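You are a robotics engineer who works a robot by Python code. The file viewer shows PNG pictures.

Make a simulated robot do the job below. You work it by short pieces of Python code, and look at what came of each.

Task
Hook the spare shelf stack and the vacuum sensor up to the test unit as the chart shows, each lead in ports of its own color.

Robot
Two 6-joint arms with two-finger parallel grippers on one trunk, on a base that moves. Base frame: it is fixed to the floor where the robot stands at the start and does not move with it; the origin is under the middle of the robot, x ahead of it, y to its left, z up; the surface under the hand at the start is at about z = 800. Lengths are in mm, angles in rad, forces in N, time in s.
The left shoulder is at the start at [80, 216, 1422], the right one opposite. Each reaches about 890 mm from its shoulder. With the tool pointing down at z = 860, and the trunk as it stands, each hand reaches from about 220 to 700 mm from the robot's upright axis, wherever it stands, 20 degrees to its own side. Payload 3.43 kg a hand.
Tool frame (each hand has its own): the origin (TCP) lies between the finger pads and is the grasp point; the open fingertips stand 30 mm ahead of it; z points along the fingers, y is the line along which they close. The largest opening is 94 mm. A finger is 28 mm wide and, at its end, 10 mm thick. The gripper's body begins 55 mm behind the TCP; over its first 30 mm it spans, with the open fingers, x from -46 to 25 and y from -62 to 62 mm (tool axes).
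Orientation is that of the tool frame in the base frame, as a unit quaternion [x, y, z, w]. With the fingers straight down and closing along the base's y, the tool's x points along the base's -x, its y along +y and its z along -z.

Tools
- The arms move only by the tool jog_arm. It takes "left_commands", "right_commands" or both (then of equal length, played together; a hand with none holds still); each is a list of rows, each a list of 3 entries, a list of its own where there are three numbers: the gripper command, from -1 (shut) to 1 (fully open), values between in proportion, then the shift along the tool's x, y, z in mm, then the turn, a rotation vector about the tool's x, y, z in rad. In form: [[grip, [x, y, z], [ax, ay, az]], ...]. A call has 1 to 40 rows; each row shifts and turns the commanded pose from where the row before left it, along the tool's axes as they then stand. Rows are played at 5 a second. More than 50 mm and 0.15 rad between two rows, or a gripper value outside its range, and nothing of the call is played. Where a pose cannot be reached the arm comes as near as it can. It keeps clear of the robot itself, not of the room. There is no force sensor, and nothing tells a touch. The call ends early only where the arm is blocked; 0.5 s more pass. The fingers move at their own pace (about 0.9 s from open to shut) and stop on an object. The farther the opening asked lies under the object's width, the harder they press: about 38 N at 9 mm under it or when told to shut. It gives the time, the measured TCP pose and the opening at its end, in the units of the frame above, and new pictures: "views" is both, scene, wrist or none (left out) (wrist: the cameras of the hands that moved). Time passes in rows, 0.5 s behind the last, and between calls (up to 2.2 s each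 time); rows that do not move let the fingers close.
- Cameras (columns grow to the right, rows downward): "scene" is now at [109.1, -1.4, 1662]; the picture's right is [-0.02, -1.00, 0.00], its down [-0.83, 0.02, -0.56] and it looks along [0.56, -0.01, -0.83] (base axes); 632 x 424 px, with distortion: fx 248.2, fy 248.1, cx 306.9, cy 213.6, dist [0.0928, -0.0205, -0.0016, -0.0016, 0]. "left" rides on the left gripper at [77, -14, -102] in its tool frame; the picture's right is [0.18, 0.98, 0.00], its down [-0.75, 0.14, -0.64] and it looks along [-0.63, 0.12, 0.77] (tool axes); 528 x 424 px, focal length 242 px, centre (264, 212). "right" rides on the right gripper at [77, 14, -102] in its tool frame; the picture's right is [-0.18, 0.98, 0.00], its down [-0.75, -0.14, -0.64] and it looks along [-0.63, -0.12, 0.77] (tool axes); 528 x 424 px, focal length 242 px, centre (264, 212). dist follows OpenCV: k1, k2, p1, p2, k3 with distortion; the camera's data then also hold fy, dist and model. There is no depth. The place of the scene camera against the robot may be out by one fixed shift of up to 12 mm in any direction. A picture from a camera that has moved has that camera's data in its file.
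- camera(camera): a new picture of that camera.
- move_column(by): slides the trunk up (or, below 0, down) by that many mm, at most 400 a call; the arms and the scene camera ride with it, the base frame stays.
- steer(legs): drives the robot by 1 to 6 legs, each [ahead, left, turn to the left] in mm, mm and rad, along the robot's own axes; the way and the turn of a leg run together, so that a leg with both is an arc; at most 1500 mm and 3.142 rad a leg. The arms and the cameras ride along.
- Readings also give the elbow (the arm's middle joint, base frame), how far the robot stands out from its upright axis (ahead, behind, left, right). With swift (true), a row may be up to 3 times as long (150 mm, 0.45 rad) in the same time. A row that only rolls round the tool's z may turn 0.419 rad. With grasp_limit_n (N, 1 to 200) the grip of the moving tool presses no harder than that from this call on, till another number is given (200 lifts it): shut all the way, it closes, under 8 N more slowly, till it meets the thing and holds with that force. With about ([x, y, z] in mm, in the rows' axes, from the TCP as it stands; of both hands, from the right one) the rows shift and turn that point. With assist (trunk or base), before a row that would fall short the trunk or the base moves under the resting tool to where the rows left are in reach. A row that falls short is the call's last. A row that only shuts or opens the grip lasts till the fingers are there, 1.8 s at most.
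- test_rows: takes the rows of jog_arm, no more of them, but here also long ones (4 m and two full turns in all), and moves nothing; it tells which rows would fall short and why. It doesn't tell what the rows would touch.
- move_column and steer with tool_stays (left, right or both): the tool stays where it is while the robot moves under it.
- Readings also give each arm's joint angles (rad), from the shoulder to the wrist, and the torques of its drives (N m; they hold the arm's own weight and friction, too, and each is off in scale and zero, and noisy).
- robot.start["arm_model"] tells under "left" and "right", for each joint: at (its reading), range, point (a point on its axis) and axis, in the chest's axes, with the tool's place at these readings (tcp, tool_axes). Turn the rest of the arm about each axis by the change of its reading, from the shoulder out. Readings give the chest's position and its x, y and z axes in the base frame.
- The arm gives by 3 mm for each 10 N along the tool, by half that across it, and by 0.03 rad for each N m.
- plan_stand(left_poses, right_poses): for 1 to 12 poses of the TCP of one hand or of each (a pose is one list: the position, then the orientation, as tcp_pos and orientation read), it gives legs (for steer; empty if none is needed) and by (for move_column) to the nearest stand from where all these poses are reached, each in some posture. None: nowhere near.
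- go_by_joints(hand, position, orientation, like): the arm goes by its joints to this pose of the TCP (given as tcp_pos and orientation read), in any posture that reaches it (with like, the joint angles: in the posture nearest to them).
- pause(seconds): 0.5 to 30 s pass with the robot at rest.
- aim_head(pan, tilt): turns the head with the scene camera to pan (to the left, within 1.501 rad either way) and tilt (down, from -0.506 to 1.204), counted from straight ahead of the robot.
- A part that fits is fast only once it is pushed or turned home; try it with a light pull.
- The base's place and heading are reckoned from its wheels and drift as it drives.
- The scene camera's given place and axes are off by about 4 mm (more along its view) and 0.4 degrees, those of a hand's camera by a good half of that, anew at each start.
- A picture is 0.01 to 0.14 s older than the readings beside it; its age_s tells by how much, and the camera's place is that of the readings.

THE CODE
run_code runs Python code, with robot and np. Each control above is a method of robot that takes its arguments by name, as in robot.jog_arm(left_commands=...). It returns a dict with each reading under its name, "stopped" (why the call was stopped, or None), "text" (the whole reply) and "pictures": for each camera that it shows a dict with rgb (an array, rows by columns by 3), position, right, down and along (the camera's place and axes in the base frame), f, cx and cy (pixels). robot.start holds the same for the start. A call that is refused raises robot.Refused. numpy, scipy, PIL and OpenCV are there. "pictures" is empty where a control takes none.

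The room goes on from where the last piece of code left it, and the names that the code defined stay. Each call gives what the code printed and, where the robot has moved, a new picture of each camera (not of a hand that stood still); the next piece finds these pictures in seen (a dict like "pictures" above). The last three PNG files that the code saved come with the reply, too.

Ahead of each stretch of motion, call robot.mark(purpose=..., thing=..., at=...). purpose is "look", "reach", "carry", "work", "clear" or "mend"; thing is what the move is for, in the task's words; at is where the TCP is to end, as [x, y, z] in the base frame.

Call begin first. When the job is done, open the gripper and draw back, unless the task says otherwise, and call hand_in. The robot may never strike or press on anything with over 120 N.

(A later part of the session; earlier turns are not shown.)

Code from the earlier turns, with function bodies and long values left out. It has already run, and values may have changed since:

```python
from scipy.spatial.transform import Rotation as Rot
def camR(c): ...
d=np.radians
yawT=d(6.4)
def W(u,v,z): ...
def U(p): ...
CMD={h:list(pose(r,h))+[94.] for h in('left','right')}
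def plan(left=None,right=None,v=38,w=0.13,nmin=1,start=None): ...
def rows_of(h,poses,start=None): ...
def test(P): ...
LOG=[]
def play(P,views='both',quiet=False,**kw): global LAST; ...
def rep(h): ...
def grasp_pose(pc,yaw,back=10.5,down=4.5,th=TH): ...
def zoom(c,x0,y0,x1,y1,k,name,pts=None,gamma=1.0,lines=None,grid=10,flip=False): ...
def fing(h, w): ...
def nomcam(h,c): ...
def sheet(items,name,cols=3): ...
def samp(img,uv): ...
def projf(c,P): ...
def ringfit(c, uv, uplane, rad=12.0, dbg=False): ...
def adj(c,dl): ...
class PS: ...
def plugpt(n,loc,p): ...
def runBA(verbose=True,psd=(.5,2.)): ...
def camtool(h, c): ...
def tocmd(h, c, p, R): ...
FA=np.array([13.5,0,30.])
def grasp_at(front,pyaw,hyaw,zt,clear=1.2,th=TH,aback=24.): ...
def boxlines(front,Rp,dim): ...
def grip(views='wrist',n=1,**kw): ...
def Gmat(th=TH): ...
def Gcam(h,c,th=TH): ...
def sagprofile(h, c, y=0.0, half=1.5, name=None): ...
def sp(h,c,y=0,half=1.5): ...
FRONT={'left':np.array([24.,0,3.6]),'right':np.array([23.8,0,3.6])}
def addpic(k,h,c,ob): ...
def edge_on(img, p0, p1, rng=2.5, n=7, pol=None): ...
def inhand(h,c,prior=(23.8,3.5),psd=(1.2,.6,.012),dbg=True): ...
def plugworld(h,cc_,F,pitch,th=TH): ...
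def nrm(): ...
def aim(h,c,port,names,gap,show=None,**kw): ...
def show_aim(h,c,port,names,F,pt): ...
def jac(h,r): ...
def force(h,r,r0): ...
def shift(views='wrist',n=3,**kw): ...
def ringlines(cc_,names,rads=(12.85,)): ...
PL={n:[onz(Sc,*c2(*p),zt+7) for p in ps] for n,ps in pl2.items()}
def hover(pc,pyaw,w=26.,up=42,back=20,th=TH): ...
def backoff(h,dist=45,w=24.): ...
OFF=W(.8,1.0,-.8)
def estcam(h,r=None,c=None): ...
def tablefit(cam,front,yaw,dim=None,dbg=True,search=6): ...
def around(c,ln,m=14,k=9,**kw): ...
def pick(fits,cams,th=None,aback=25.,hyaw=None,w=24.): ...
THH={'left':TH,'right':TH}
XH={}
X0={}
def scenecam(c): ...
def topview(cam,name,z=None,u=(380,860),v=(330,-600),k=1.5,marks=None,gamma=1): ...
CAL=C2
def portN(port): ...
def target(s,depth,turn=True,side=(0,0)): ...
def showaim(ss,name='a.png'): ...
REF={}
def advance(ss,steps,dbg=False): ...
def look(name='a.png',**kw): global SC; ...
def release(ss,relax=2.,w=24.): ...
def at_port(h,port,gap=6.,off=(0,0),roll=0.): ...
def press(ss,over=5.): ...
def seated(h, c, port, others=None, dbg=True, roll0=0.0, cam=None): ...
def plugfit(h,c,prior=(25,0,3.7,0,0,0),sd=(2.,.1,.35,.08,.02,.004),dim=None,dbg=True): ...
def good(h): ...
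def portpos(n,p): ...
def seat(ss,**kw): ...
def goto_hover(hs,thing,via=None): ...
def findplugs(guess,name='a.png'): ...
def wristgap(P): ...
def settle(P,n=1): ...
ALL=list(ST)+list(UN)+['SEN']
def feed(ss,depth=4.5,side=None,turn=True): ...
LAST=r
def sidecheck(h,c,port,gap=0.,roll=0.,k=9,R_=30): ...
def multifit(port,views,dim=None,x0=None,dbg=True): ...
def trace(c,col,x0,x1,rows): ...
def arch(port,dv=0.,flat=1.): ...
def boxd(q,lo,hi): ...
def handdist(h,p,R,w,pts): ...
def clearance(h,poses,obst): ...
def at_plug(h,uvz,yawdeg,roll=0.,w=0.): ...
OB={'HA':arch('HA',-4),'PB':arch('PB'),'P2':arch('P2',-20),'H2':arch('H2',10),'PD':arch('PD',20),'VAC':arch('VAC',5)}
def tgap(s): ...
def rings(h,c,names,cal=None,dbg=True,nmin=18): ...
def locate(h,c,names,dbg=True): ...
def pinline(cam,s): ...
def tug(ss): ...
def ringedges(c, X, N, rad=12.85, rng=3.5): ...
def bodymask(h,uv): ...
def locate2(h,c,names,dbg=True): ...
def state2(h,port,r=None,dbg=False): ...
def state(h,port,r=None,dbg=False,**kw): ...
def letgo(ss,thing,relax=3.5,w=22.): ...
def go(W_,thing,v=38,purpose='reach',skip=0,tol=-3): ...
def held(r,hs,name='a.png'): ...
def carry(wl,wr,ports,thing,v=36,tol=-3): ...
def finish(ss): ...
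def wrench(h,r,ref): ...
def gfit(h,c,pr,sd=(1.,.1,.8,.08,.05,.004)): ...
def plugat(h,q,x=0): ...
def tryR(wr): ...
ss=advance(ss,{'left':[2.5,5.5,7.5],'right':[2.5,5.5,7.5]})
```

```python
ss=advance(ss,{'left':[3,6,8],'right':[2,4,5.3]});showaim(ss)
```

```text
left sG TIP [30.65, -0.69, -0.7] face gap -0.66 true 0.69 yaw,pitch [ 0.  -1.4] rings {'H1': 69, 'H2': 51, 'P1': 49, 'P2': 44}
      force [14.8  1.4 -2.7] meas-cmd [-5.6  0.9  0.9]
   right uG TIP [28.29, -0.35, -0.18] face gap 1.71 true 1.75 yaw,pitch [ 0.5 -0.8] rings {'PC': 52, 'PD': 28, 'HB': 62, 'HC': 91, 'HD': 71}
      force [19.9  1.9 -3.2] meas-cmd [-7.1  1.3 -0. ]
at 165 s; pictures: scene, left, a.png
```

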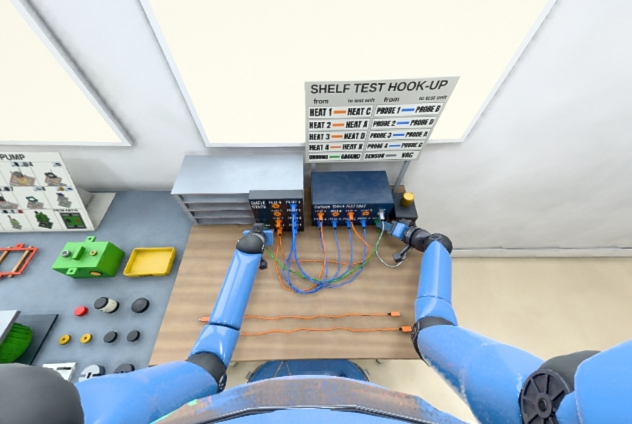

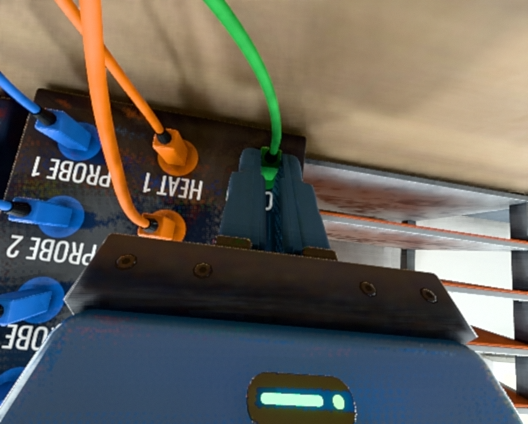

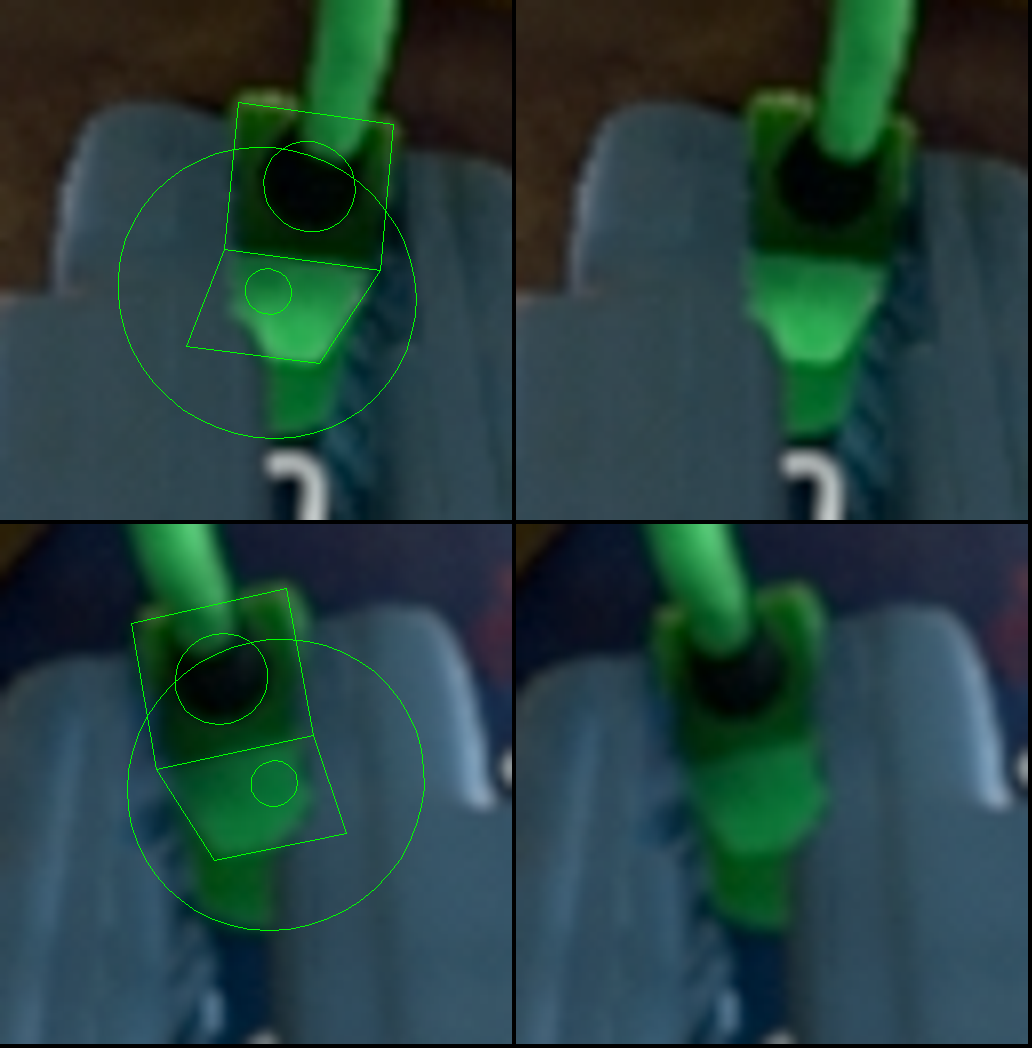

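```python
def ringgap(s,c=None,rad=12.85):
    h=s['h'];cam=s['cam'];N=s['N'];Rp=s['Rp'];pf=s['pf'];sg=1 if h=='right' else -1
    out=[]
    for y in(.5,2.):
        a=projf(cam,pf+np.array([[0,-sg*y-.7,5.5],[0,-sg*y+.7,5.5]])@Rp.T);m1=edge_on(cam['rgb'],*a,rng=1.5,n=5)
        res=[]
        for ang in(-.32,-.22,-.12):
            f=lambda g,da=0:projf(cam,pf+N[:,0]*g+Rp@[0,sg*rad*np.sin(ang+da),rad*np.cos(ang+da)])
            m=edge_on(cam['rgb'],f(0,-.05),f(0,.05),rng=2.5,n=5)
            o0=(m[2]-f(0))@m[3];o1=(m[2]-f(1))@m[3];res.append(o0/(o0-o1))
        out.append((round(float((m1[2]-a.mean(0))@m1[3]),2),np.round(res,1).tolist()))
    return out
for s in ss: print(s['h'],ringgap(s))
its=[]
for s in ss:
    c=s['cam'];x,y=projf(c,s['pf']+s['Rp']@[0,0,8]).astype(int);its.append((c,x-14,y-14,x+14,y+14,18,dict(grid=0,gamma=.7)))
sheet(its,'a.png',2)
```

```text
left [(-1.2, [6.4, 5.2, 5.2]), (0.2, [6.4, 5.2, 5.2])]
right [(-0.3, [-2.1, -1.9, -2.1]), (-0.1, [-2.1, -1.9, -2.1])]
at 165 s; pictures: a.png
```

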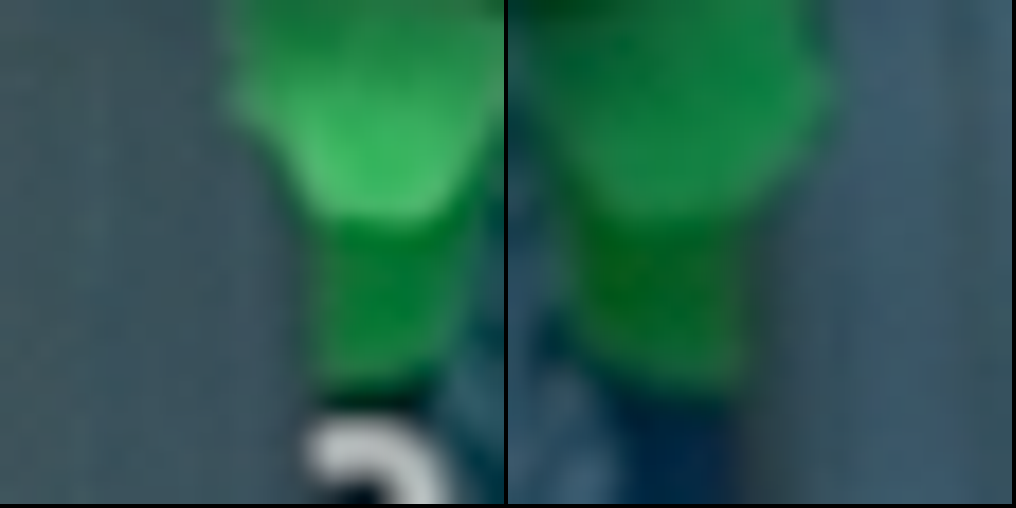

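```python
g0=[s['gap'] for s in ss]
ss=advance(ss,{'left':[1.8,3],'right':[1.5,2.5]})
print([round(a-s['gap'],2) for a,s in zip(g0,ss)]); print(ringgap(ss[1]))
if all(a-s['gap']<.6 for a,s in zip(g0,ss)):
    g1=[s['gap'] for s in ss];ss=tug(ss);print([round(s['gap']-a,2) for a,s in zip(g1,ss)]);print(ringgap(ss[1]))
showaim(ss)
```

```text
left sG TIP [30.59, -0.55, -1.03] face gap -0.6 true 1.72 yaw,pitch [ 0.1 -1.9] rings {'H1': 70, 'H2': 51, 'P1': 49, 'P2': 44}
      force [20.1  1.4 -3.9] meas-cmd [-8.4  0.9  1.1]
   right uG TIP [28.4, -0.22, -0.07] face gap 1.59 true 1.51 yaw,pitch [ 0.6 -0.8] rings {'PC': 50, 'PD': 27, 'HB': 69, 'HC': 92, 'HD': 70}
      force [27.7  1.9 -5.7] meas-cmd [-9.4  1.2  0.2]
[np.float64(-0.05), np.float64(0.12)]
[(-0.5, [-1.7, -1.9, -3.6]), (-0.1, [-1.7, -1.9, -3.6])]
   left sG TIP [30.56, -0.51, -0.71] face gap -0.57 true 0.97 yaw,pitch [ 0.2 -1. ] rings {'H1': 69, 'H2': 52, 'P1': 50, 'P2': 48}
      force [0.1 1.4 0. ] meas-cmd [4.6 1.  0.4]
   right uG TIP [28.23, -0.44, 0.23] face gap 1.77 true 0.58 yaw,pitch [-0.  -0.1] rings {'PC': 51, 'PD': 28, 'HB': 55, 'HC': 91, 'HD': 70}
      force [-1.1  1.1  0.6] meas-cmd [ 4.6  1.9 -0.4]
[np.float64(0.04), np.float64(0.18)]
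[(-0.1, [-1.2, -1.1, -1.7]), (-0.1, [-1.2, -1.1, -1.7])]
at 167 s; pictures: scene, a.png
```

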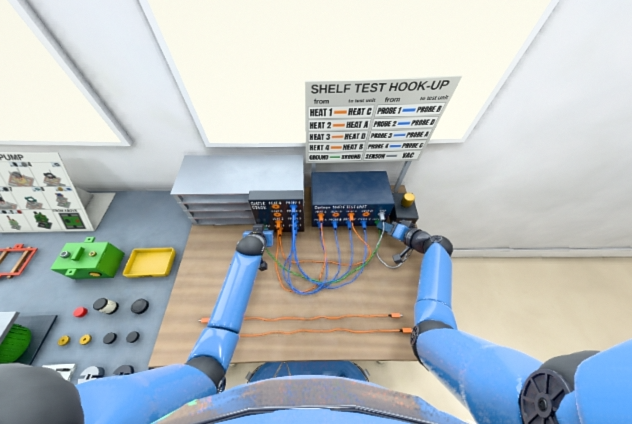

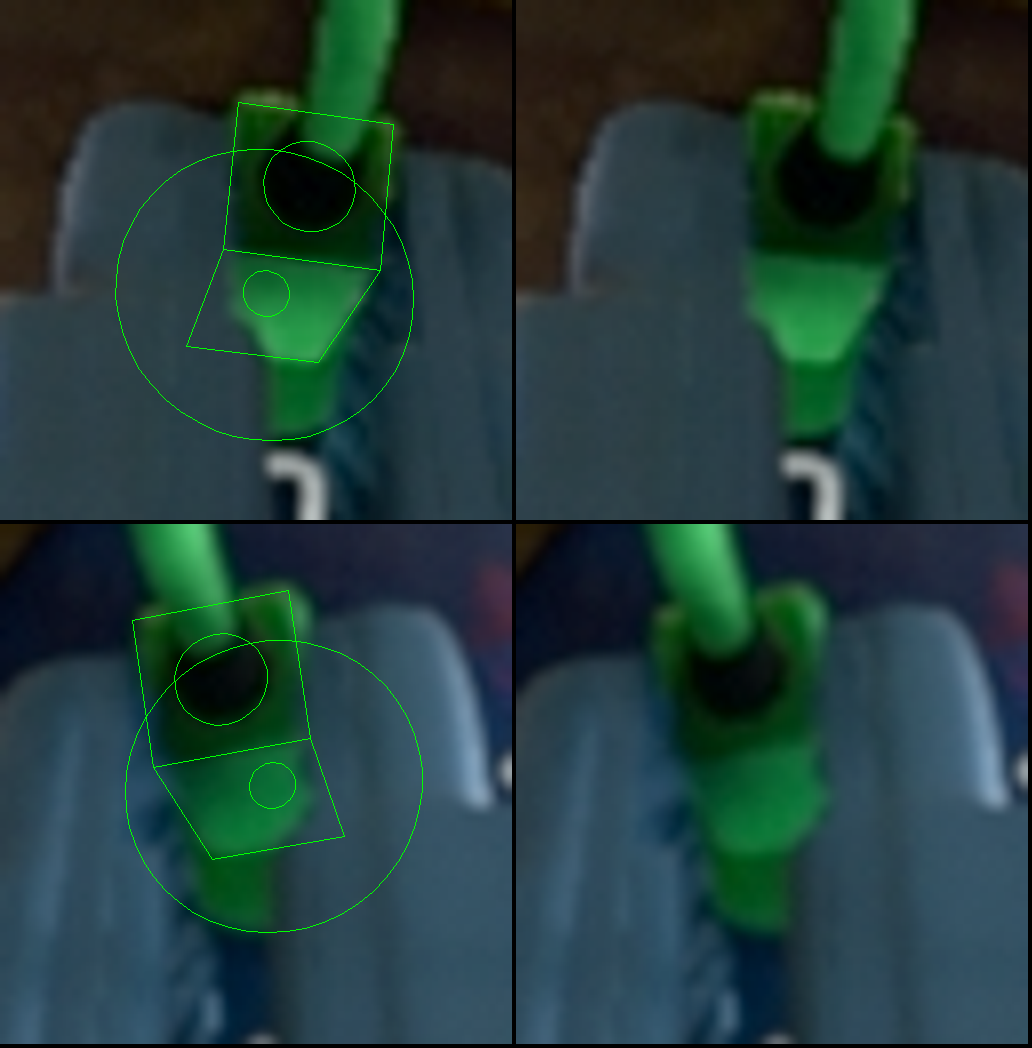

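```python
V_sG=[('left',LAST['pictures']['left'])];V_uG=[('right',LAST['pictures']['right'])]
letgo(ss,'green ground lead',relax=3.5,w=21)
V_sG.append(('left',LAST['pictures']['left']));V_uG.append(('right',LAST['pictures']['right']))
cl=LAST['pictures']['left'];cr=LAST['pictures']['right']
sheet([sidecheck('left',cl,'H1'),sidecheck('left',cl,'H2'),sidecheck('left',cl,'P1'),sidecheck('left',cl,'P2'),sidecheck('right',cr,'HC'),sidecheck('right',cr,'PD')],'a.png',3)
sheet(multifit('H1',V_sG)+multifit('HC',V_uG),'b.png',4)
```

```text
sG seated gap -0.44 roll -0.2 side [-0.5 -0. ] maxres 3.1
uG seated gap 1.25 roll 34.2 side [0. 0.] maxres 3.1
H1 gap 1.2 side [ 0.1 -0.1] roll,pitch,yaw [-0.7  1.7  3.7] med res 0.58
HC gap 16.7 side [ 0.  -0.6] roll,pitch,yaw [ 2.4  0.2 33.6] med res 0.52
at 168 s; pictures: scene, right, left, rel.png, a.png, b.png
```

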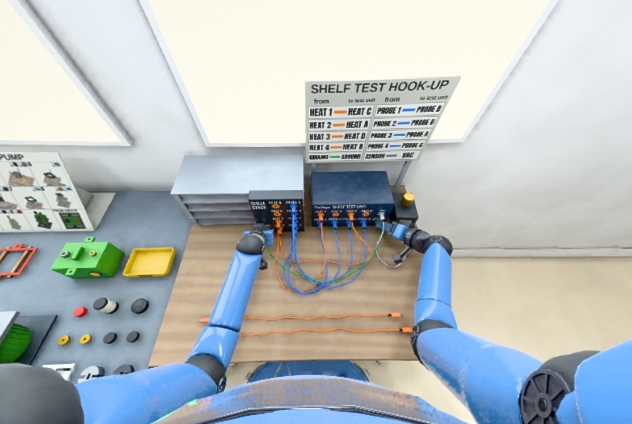

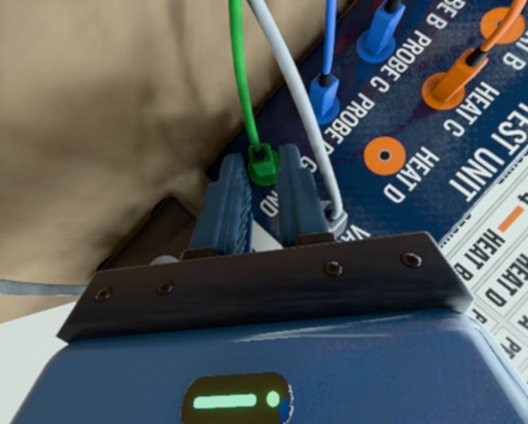

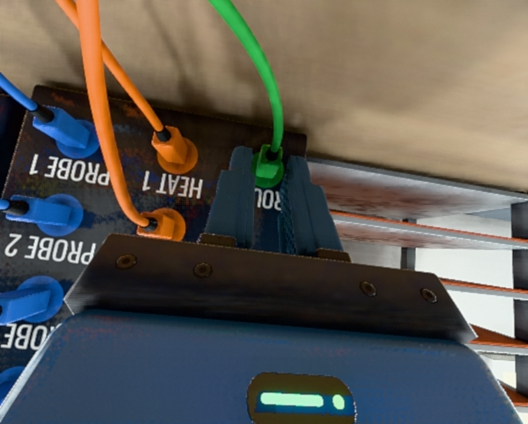

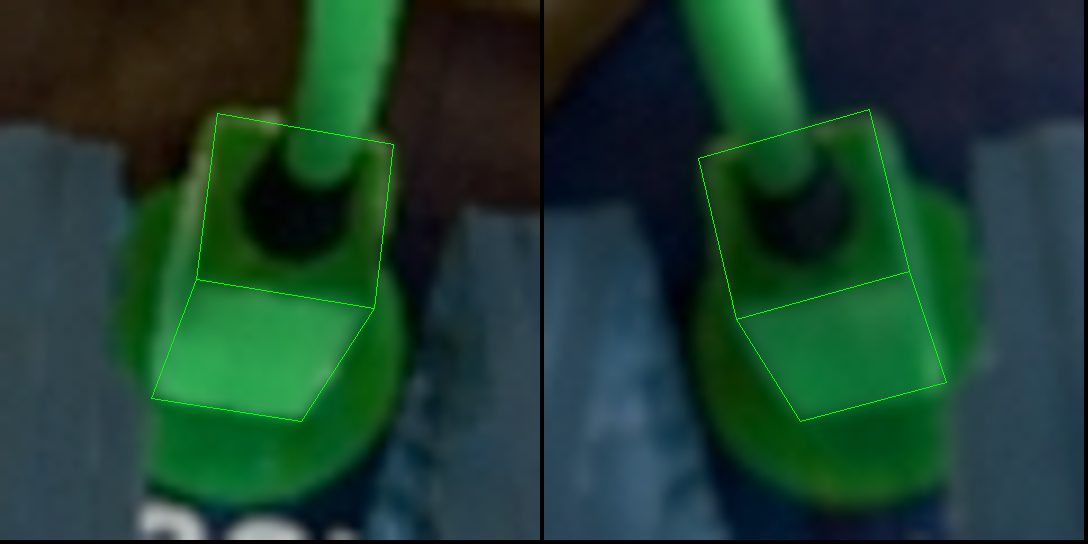

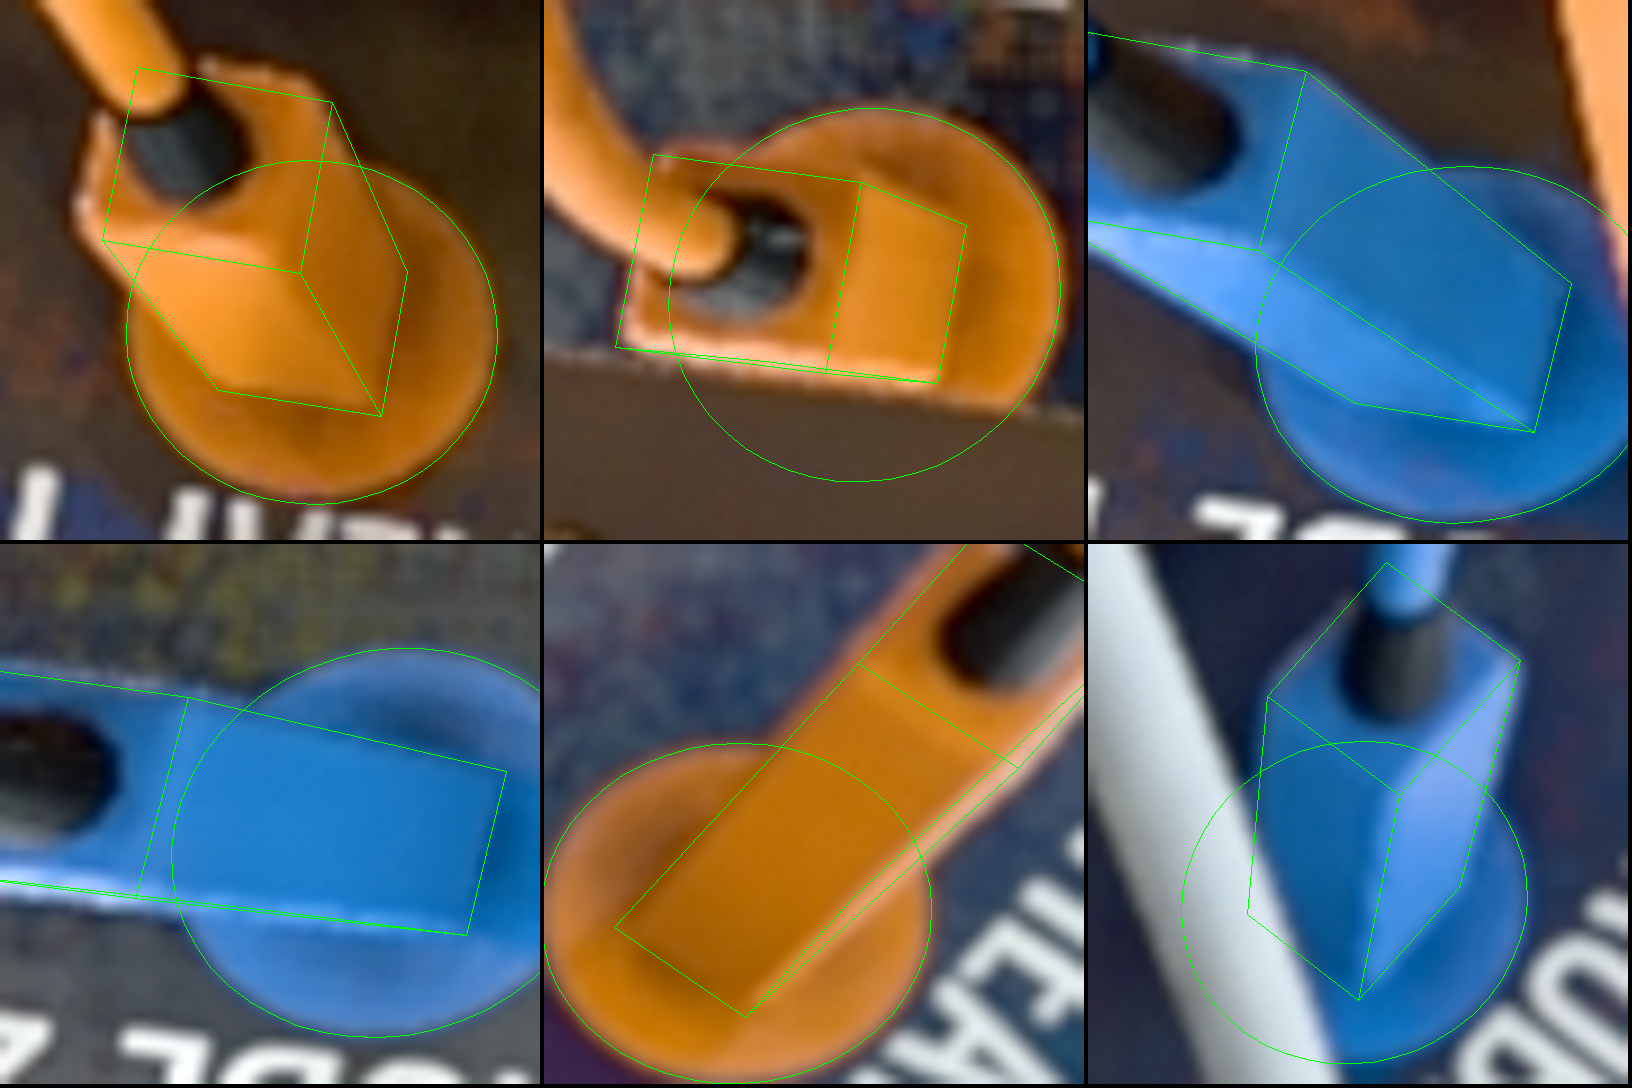

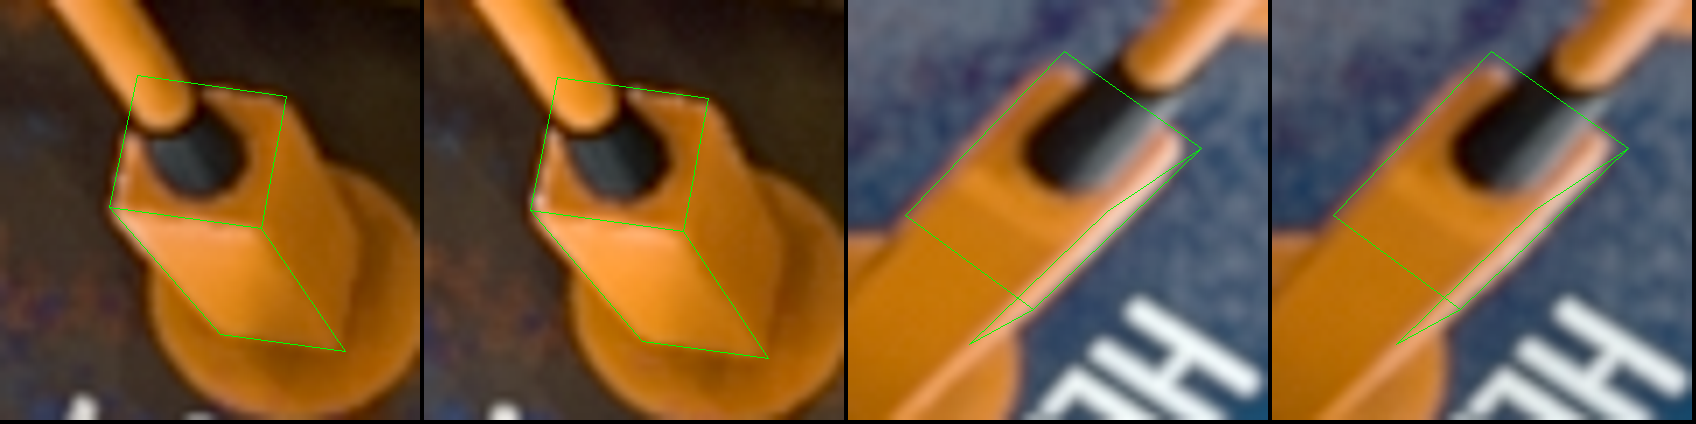

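```python
VL=[]
for i,(rr,cm) in enumerate(LOG):
    if 'left' in rr['pictures']:
        p=U(cm['left'][0])
        if p[0]>690 and -120<p[1]<80: VL.append((i,p.round().tolist(),cm['left'][2]))
print(VL)
Vs=[('left',LOG[i][0]['pictures']['left']) for i,p,g in VL if i>=84]
for port in('H1','P1'):
    for v in Vs: multifit(port,[v])
    print('all');its=multifit(port,Vs)
```

```text
[(6, [704.0, -15.0, 894.0], np.float64(0.0)), (7, [740.0, -17.0, 864.0], np.float64(0.0)), (8, [750.0, -15.0, 864.0], np.float64(0.0)), (9, [745.0, -16.0, 864.0], 0), (10, [752.0, -16.0, 863.0], 0), (11, [755.0, -15.0, 863.0], 0), (12, [761.0, -15.0, 863.0], 0), (13, [763.0, -15.0, 863.0], 0), (14, [754.0, -15.0, 863.0], 0), (15, [751.0, -15.0, 863.0], 0), (35, [740.0, -15.0, 912.0], np.float64(0.0)), (36, [748.0, -16.0, 912.0], np.float64(0.0)), (37, [751.0, -16.0, 912.0], np.float64(0.0)), (38, [761.0, -16.0, 912.0], np.float64(0.0)), (39, [754.0, -16.0, 912.0], np.float64(0.0)), (40, [756.0, -16.0, 912.0], 24.0), (43, [737.0, -74.0, 864.0], np.float64(0.0)), (44, [748.0, -75.0, 865.0], np.float64(0.0)), (45, [762.0, -75.0, 865.0], np.float64(0.0)), (46, [754.0, -75.0, 865.0], np.float64(0.0)), (47, [756.0, -75.0, 865.0], 24.0), (51, [736.0, -74.0, 913.0], np.float64(0.0)), (52, [749.0, -74.0, 913.0], np.float64(0.0)), (53, [763.0, -74.0, 913.0], np.float64(0.0)), (54, [765.0, -74.0, 913.0], np.float64(0.0)), (55, [767.0, -74.0, 913.0], np.float64(0.0)), (56, [759.0, -74.0, 913.0], np.float64(0.0)), (57, [760.0, -74.0, 913.0], 24.0), (61, [739.0, -74.0, 960.0], np.float64(0.0)), (62, [748.0, -75.0, 959.0], np.float64(0.0)), (63, [764.0, -75.0, 959.0], np.float64(0.0)), (65, [754.0, -75.0, 959.0], np.float64(0.0)), (66, [757.0, -75.0, 959.0], 19.0), (69, [736.0, -74.0, 1007.0], np.float64(0.0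)), (70, [745.0, -76.0, 1007.0], np.float64(0.0)), (71, [761.0, -76.0, 1007.0], np.float64(0.0)), (72, [752.0, -76.0, 1007.0], np.float64(0.0)), (73, [755.0, -76.0, 1007.0], 22.0), (84, [719.0, 43.0, 864.0], np.float64(0.0)), (85, [729.0, 43.0, 864.0], np.float64(0.0)), (86, [748.0, 43.0, 864.0], np.float64(0.0)), (87, [755.0, 43.0, 864.0], np.float64(0.0)), (88, [763.0, 43.0, 864.0], np.float64(0.0)), (89, [766.0, 43.0, 864.0], np.float64(0.0)), (90, [753.0, 43.0, 864.0], np.float64(0.0)), (91, [756.0, 43.0, 864.0], 21)]
H1 gap 1.18 side [0. 0.] roll,pitch,yaw [-2.   1.5  3.7] med res 0.57
H1 gap 1.01 side [0.1 0. ] roll,pitch,yaw [-2.3  1.6  3.8] med res 0.51
H1 gap 0.99 side [0. 0.] roll,pitch,yaw [-1.8  1.4  3.8] med res 0.3
H1 gap 0.8 side [ 0.1 -0. ] roll,pitch,yaw [-1.   1.6  3.8] med res 0.38
H1 gap 1.08 side [ 0.  -0.1] roll,pitch,yaw [-0.9  1.6  3.7] med res 0.42
H1 gap 0.79 side [ 0. -0.] roll,pitch,yaw [-0.5  1.6  3.6] med res 0.42
H1 gap 1.21 side [ 0.1 -0.1] roll,pitch,yaw [-1.2  1.6  3.6] med res 0.52
H1 gap 1.33 side [ 0.1 -0.1] roll,pitch,yaw [-0.9  1.8  3.5] med res 0.42
all
H1 gap 1.09 side [0.4 0. ] roll,pitch,yaw [-1.1  1.6  4.5] med res 0.75
P1 gap 0.5 side [ 0. -0.] roll,pitch,yaw [-6.9  0.2  0.6] med res 0.27
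P1 gap -1.05 side [ 0.  -0.2] roll,pitch,yaw [-5.1  1.6  2.3] med res 0.48
P1 gap -0.19 side [-0. -0.] roll,pitch,yaw [-5.3  0.1  1. ] med res 0.35
P1 gap -1.03 side [-0.  -0.1] roll,pitch,yaw [-3.7  1.1  2.1] med res 0.41
P1 gap -0.2 side [ 0. -0.] roll,pitch,yaw [-4.1  0.4  0.7] med res 0.23
P1 gap -0.09 side [0.  0.1] roll,pitch,yaw [-3.4  0.3  0.8] med res 0.41
P1 gap -1.05 side [-0. -0.] roll,pitch,yaw [-2.8  1.7  2.2] med res 0.38
P1 gap -0.66 side [ 0.  -0.1] roll,pitch,yaw [-3.1  1.3  1.5] med res 0.35
all
P1 gap -0.7 side [-0.1 -0.1] roll,pitch,yaw [-4.1  1.   1.7] med res 0.96
at 168 s; pictures: none, as the robot has not moved
```

```python
camL=locate2('left',cl,ALL,dbg=False)[0]
SC,_=scenecam(robot.camera(camera='scene')['pictures']['scene'])
lnL=[projf(camL,OB[n][:34]) for n in('H2','P2','P3')]
sheet([(cl,0,0,330,300,3,dict(lines=lnL,grid=0))],'a.png',1)
sheet([(SC,240,185,430,310,7,dict(lines=[projf(SC,OB[n]) for n in('H2','P4','P3','HC','VAC')],grid=0))],'b.png',1)
```

```text
at 168 s; pictures: a.png, b.png
```

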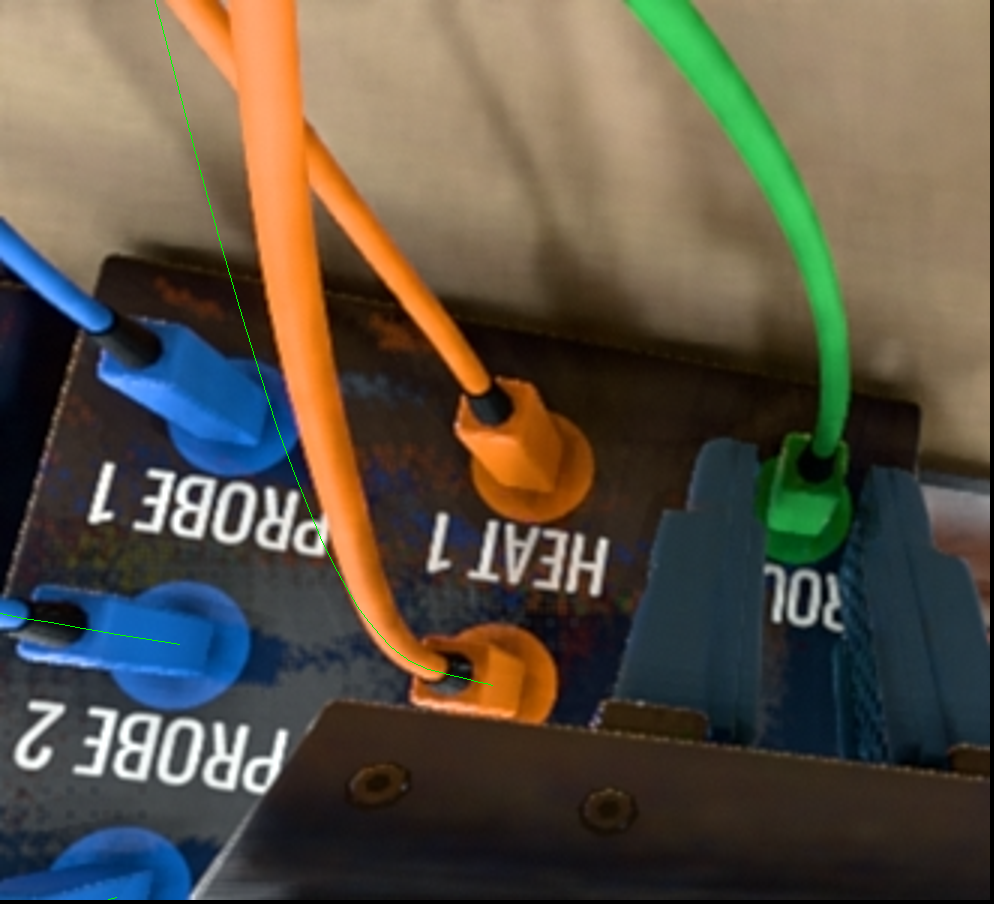

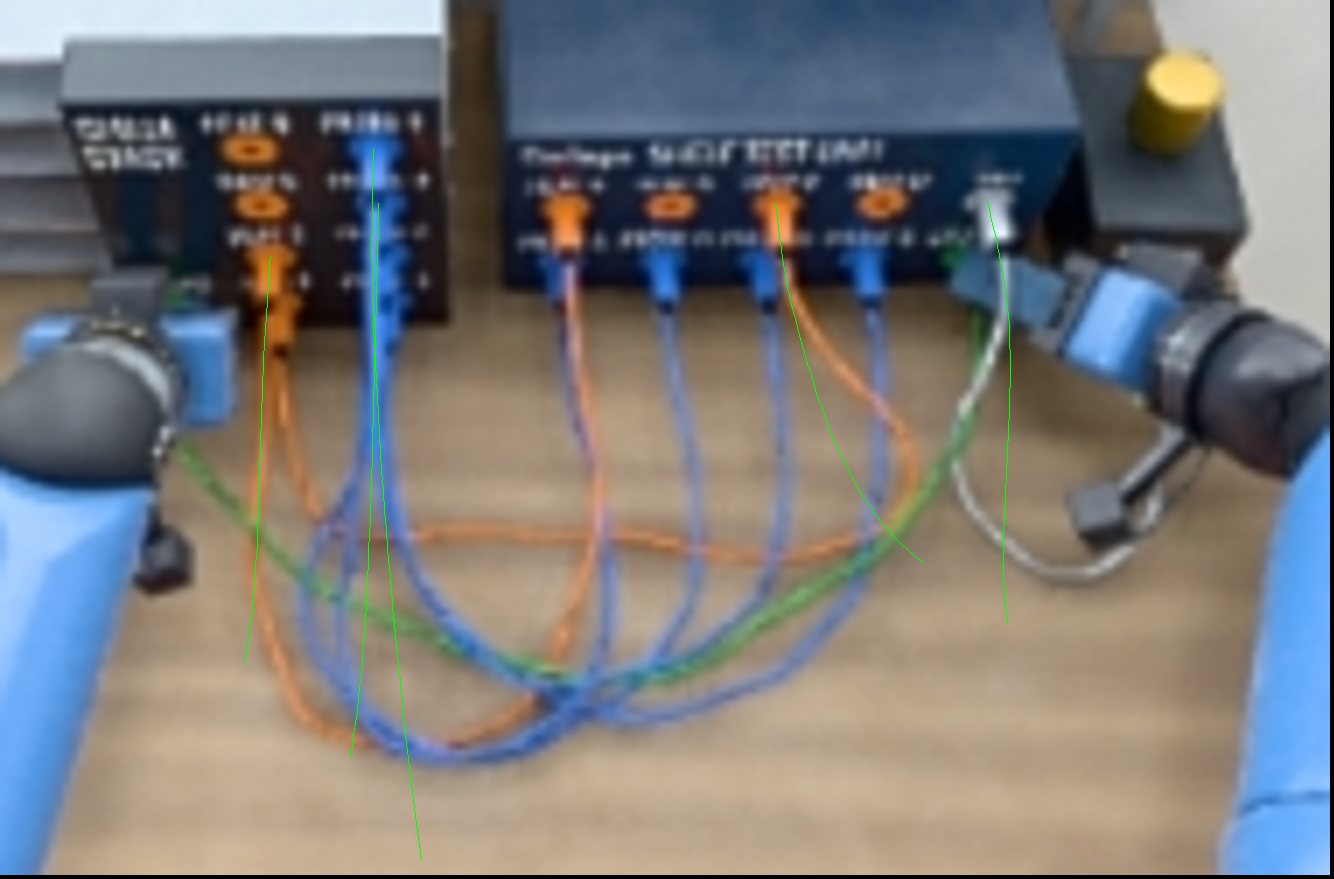

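```python
def ray_uvz(cam,px,v):
    dvec=camR(cam)@np.array([(px[0]-cam['cx'])/cam['f'],(px[1]-cam['cy'])/cam['f'],1]);o=U(cam['position']);dd=U(dvec);return o+dd*(v-o[1])/dd[1]
for px,v in[((130,214),-13.5),((114,175),-13),((100,120),-12),((93,70),-11),((88,0),-10)]: print(ray_uvz(camL,px,v).round())
OB['H2']=arch('H2',6,flat=.85);print([U(p).round().tolist() for p in OB['H2'][8::4]])
OB['sG']=arch('sG',-60);OB['uG']=arch('uG',25)
THH['left']=d(42);XH['left']=np.array([25.5,0,4.5,0,0,0.]);X0['left']=XH['left'].copy();FRONT['left']=XH['left'][:3].copy()
pH,RH,_=at_port('left','H1',-9.5+.8)
pre=(pH-RH[:,2]*72,RH,26.)
wl=[backoff('left',55,22.),(pre[0]+W(0,22,6),RH,26.),pre]
PL['o3']=[W(477,203,806.3),W(484,-396,806.3)];PL['o4']=[W(430,178,806.3),W(442,-419,806.3)]
hr=hover(PL['o3'][1],yawT+d(-88))
wr=[backoff('right',62,22.),at_plug('right',(690,-440,915),-15,12,24.),at_plug('right',(580,-430,915),-50,0,26.),hr]
P=plan(left=wl,right=wr,v=38)
print(len(P['left']),robot.test_rows(**{h+'_commands':rows_of(h,P[h]) for h in P})['text'],wristgap(P))
for h in P: print({k:x for k,x in clearance(h,P[h],OB).items() if x[0]<25})
ps=[(pH-RH[:,2]*a,RH,26.) for a in range(72,-1,-8)]+[(pH,RH,11.),(pH+W(2,0,0),RH,11.)]
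OB2=dict(OB);X2=portpos('H2',CAL);N2=portN('H2')
OB2['H2plug']=np.array([X2+N2@[-a,b,-5.5] for a in(0,9,18,26.8) for b in(-5.7,5.7)]);OB2['sGplug']=np.array([portpos('sG',CAL)+N2@[-a,-5.7,5.5] for a in(0,13,27)])
print({k:x for k,x in clearance('left',ps,OB2).items() if x[0]<30})
```

```text
[739. -14. 882.]
[719. -13. 871.]
[703. -12. 860.]
[694. -11. 851.]
[686. -10. 841.]
[[758.0, -14.0, 884.0], [745.0, -14.0, 883.0], [731.0, -13.0, 879.0], [718.0, -13.0, 871.0], [704.0, -13.0, 861.0], [691.0, -12.0, 848.0], [677.0, -11.0, 834.0], [663.0, -10.0, 821.0], [650.0, -10.0, 811.0], [636.0, -8.0, 805.0]]
18 every row is in reach 215
{'H2': (10, 'tip-1', 12), 'P3': (21, 'fin-1', 17), 'P4': (14, 'body', 17), 'sG': (7, 'tip1', 0)}
{'VAC': (1, 'fin1', 0), 'uG': (11, 'tip1', 0)}
{'P2': (16, 'body', 11), 'H2': (0, 'fin1', 11), 'P3': (4, 'body', 6), 'P4': (8, 'body', 11), 'sG': (26, 'fin1', 9), 'H2plug': (3, 'fin1', 11), 'sGplug': (24, 'fin1', 9)}
at 168 s; pictures: scene
```

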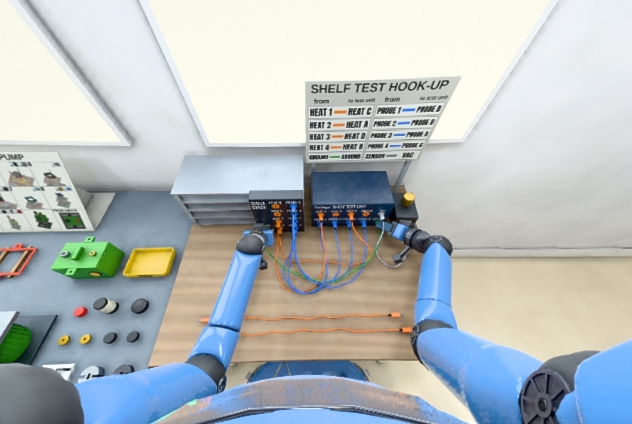

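```python
pre=(pH-RH[:,2]*80,RH,26.)
wl=[backoff('left',58,22.),(pre[0]+W(0,24,7),RH,26.),pre]
r=go(dict(left=wl,right=wr),'orange lead at HEAT 1',purpose='mend')
cl=r['pictures']['left'];camL,ob=locate2('left',cl,ALL,dbg=False);print({n:len(e) for n,e in ob.items()})
p,R=camtool('left',camL);print(U(p-CMD['left'][0]),Rot.from_matrix(R@CMD['left'][1].T).as_rotvec()*1000)
look('a.png',u=(380,860),v=(330,-600),k=1.3)
```

```text
18 every row is in reach wrist gap 214
{'left': {'H2': (16, 'tip-1', 11), 'P3': (21, 'fin-1', 17), 'P4': (20, 'body', 17), 'sG': (7, 'tip1', 0)}, 'right': {'VAC': (1, 'fin1', 0), 'uG': (11, 'tip1', 0)}}
92 left t 171.8 uvz [696.3 -14.3 915.4] meas-cmd [ 3.7  0.6 -0.4] mrad [0.  1.9 2.8] w 25.4 tq [0.1, 7.15, -0.16, 6.72, -0.3, 0.93, 0.01] chest 1430.4
92 right t 171.8 uvz [ 482.6 -355.7  875. ] meas-cmd [-0.  -0.3 -0.3] mrad [-1.1  0.6  4.8] w 25.6 tq [0.35, 4.36, 0.08, 5.7, -0.76, -0.31, -0.08] chest 1430.4
{'sG': 41, 'H1': 43, 'P1': 88, 'P2': 42, 'P3': 66, 'PA': 69, 'PB': 23, 'HA': 56, 'HB': 97}
[ 2.5  1.  -0.2] [-0.9  6.6  4.9]
at 172 s; pictures: scene, right, left, a.png
```

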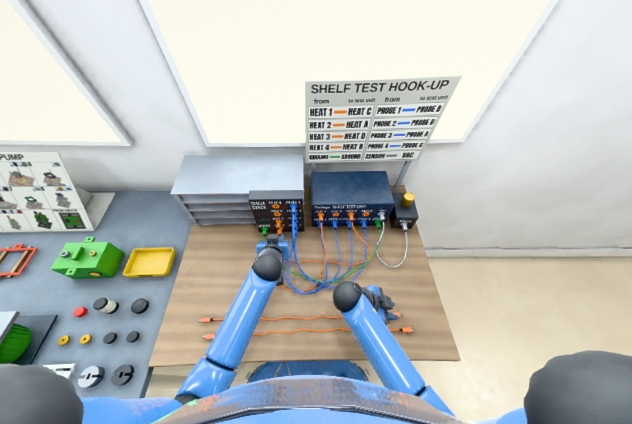

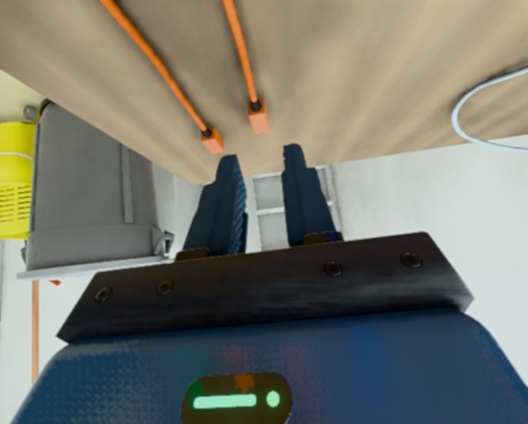

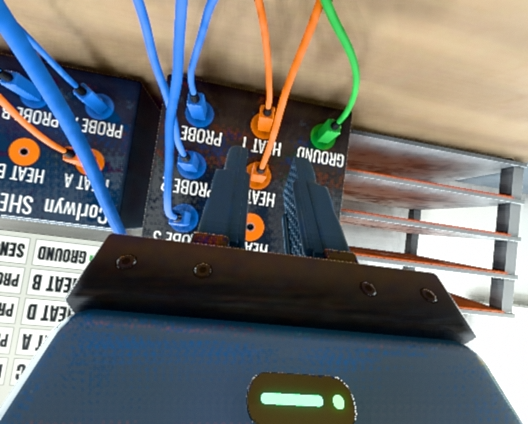

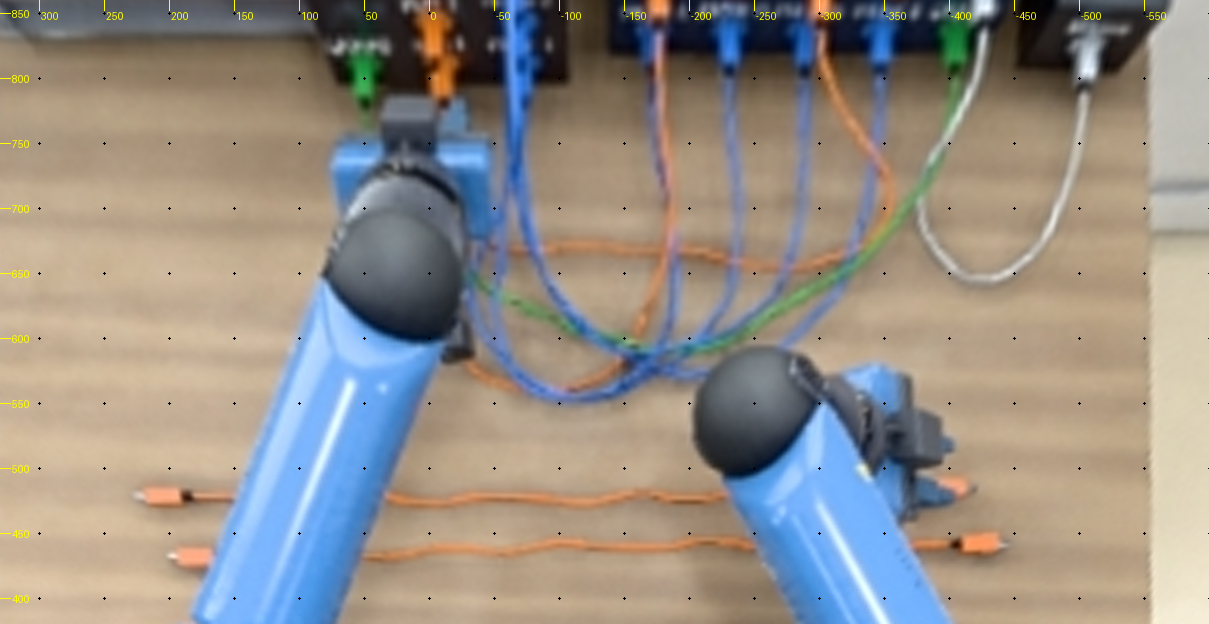

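```python
print([projf(camL,p).round().tolist() for p in OB['H2'][8:30:4]])
pT,RT,_=at_port('left','H1',-9.5+1.0);pc,Rc=tocmd('left',camL,pT+OFF,RT)
print(U(pc-pT),Rot.from_matrix(Rc@RT.T).as_rotvec()*1000)
sheet([(cl,220,0,370,220,4,dict(lines=[projf(camL,OB['H2'][:30])],grid=0))],'a.png',1)
Rm=Rot.from_matrix([Rc,RT]).mean().as_matrix();pc=pc+(Rc-Rm)@FA
P=plan(left=[(pc-Rm[:,2]*30,Rm,24.),(pc,Rm,22.)],v=22)
print(len(P['left']),robot.test_rows(left_commands=rows_of('left',P['left']))['text'])
robot.mark(purpose='mend',thing='orange lead at HEAT 1',at=pc.round().tolist())
r=play(P,views='wrist')
cl=r['pictures']['left'];camL,ob=locate2('left',cl,ALL,dbg=False);p,R=camtool('left',camL)
print('anchor vs port',portN('H1').T@(p+R@FA-portpos('H1',CAL)),{n:len(e) for n,e in ob.items()})
sheet([around(cl,seated('left',cl,'H1',cam=camL),gamma=.8)],'b.png',1)
```

```text
[[261.0, 167.0], [264.0, 162.0], [267.0, 152.0], [273.0, 134.0], [280.0, 108.0], [289.0, 72.0]]
[-1.7 -0.  -0.6] [ 0.9 -6.6 -4.9]
6 every row is in reach
93 left t 173.4 uvz [751.8 -12.9 861.9] meas-cmd [1.6 1.9 0.2] mrad [-0.4 -1.   5.2] w 22.9 tq [-0.33, 9.68, -0.29, 6.56, -0.25, 0.84, 0.02] chest 1430.4
anchor vs port [-27.5   0.9  -4.4] {'sG': 31, 'P1': 72, 'P2': 61, 'PA': 36, 'HA': 20}
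H1 seated gap 1.6 roll 1.9 side [-0.5  0. ] maxres 3.6
at 173 s; pictures: scene, left, a.png, b.png
```

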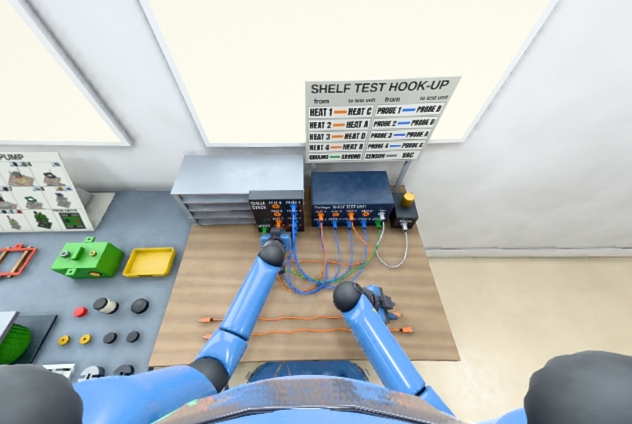

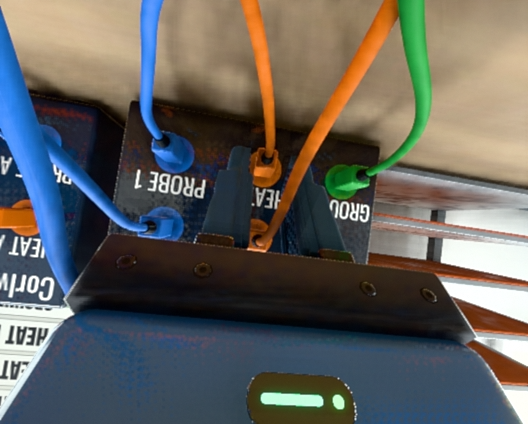

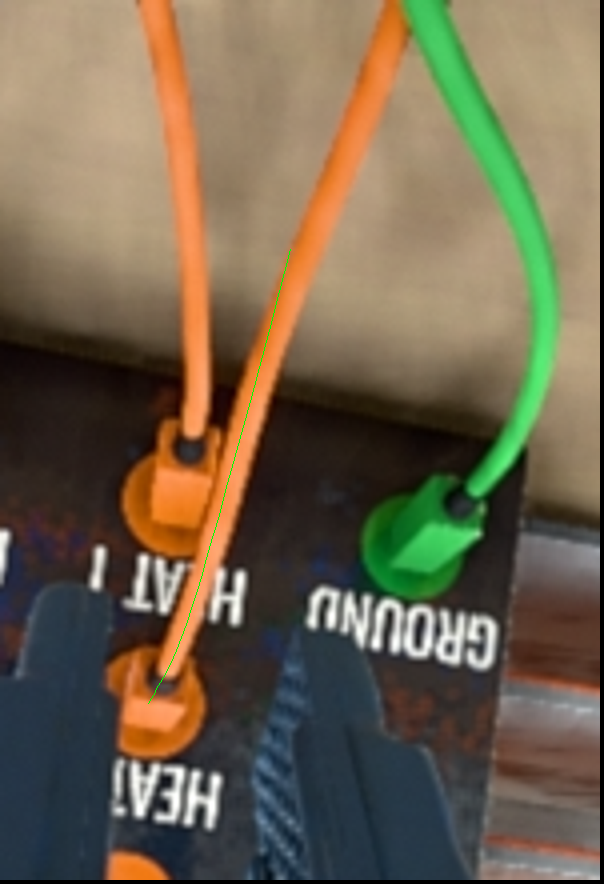

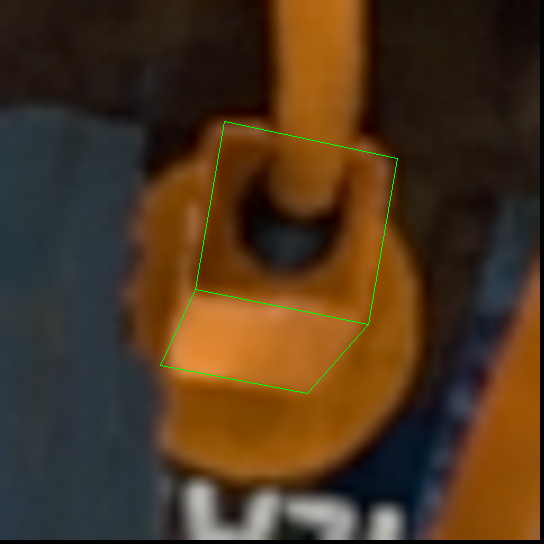

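```python
p,R,g=CMD['left'];N=portN('H1');p2=p+N@[1.2,-1.2,0];REF['left']=LAST
r=play({'left':[(p2,R,22.),(p2,R,0.)]},views='wrist')
c=r['pictures']['left'];F,Rp,ln=plugfit('left',c,prior=(25.3,0,4.4,0,0,0),sd=(1.,.1,.5,.08,.03,.004));X0['left']=XH['left'].copy()
ss=[state('left','H1')];ss[0]['F']=force('left',r,REF['left']);print(ss[0]['F']);showaim(ss)
```

```text
94 left t 174.2 uvz [753.1 -14.7 860.3] meas-cmd [ 1.6  1.2 -1.4] mrad [ 0.4 -1.1  3.4] w 11.1 tq [0.02, 10.29, -0.22, 6.39, -0.33, 0.92, 0.03] chest 1430.4
left in hand [25.5, 0.0, 5.04] roll,pitch,yaw [-6.3  1.1  0. ] maxres 1.8 grad [55, 42, 24, 37, 25]
   left H1 TIP [8.44, -0.08, 0.98] face gap 1.06 true -2.78 yaw,pitch [0.3 1.7] rings {'sG': 32, 'P1': 71, 'P2': 61, 'PA': 33, 'HA': 20}
[ 2.2  0.2 -1.4]
at 174 s; pictures: scene, left, a.png
```

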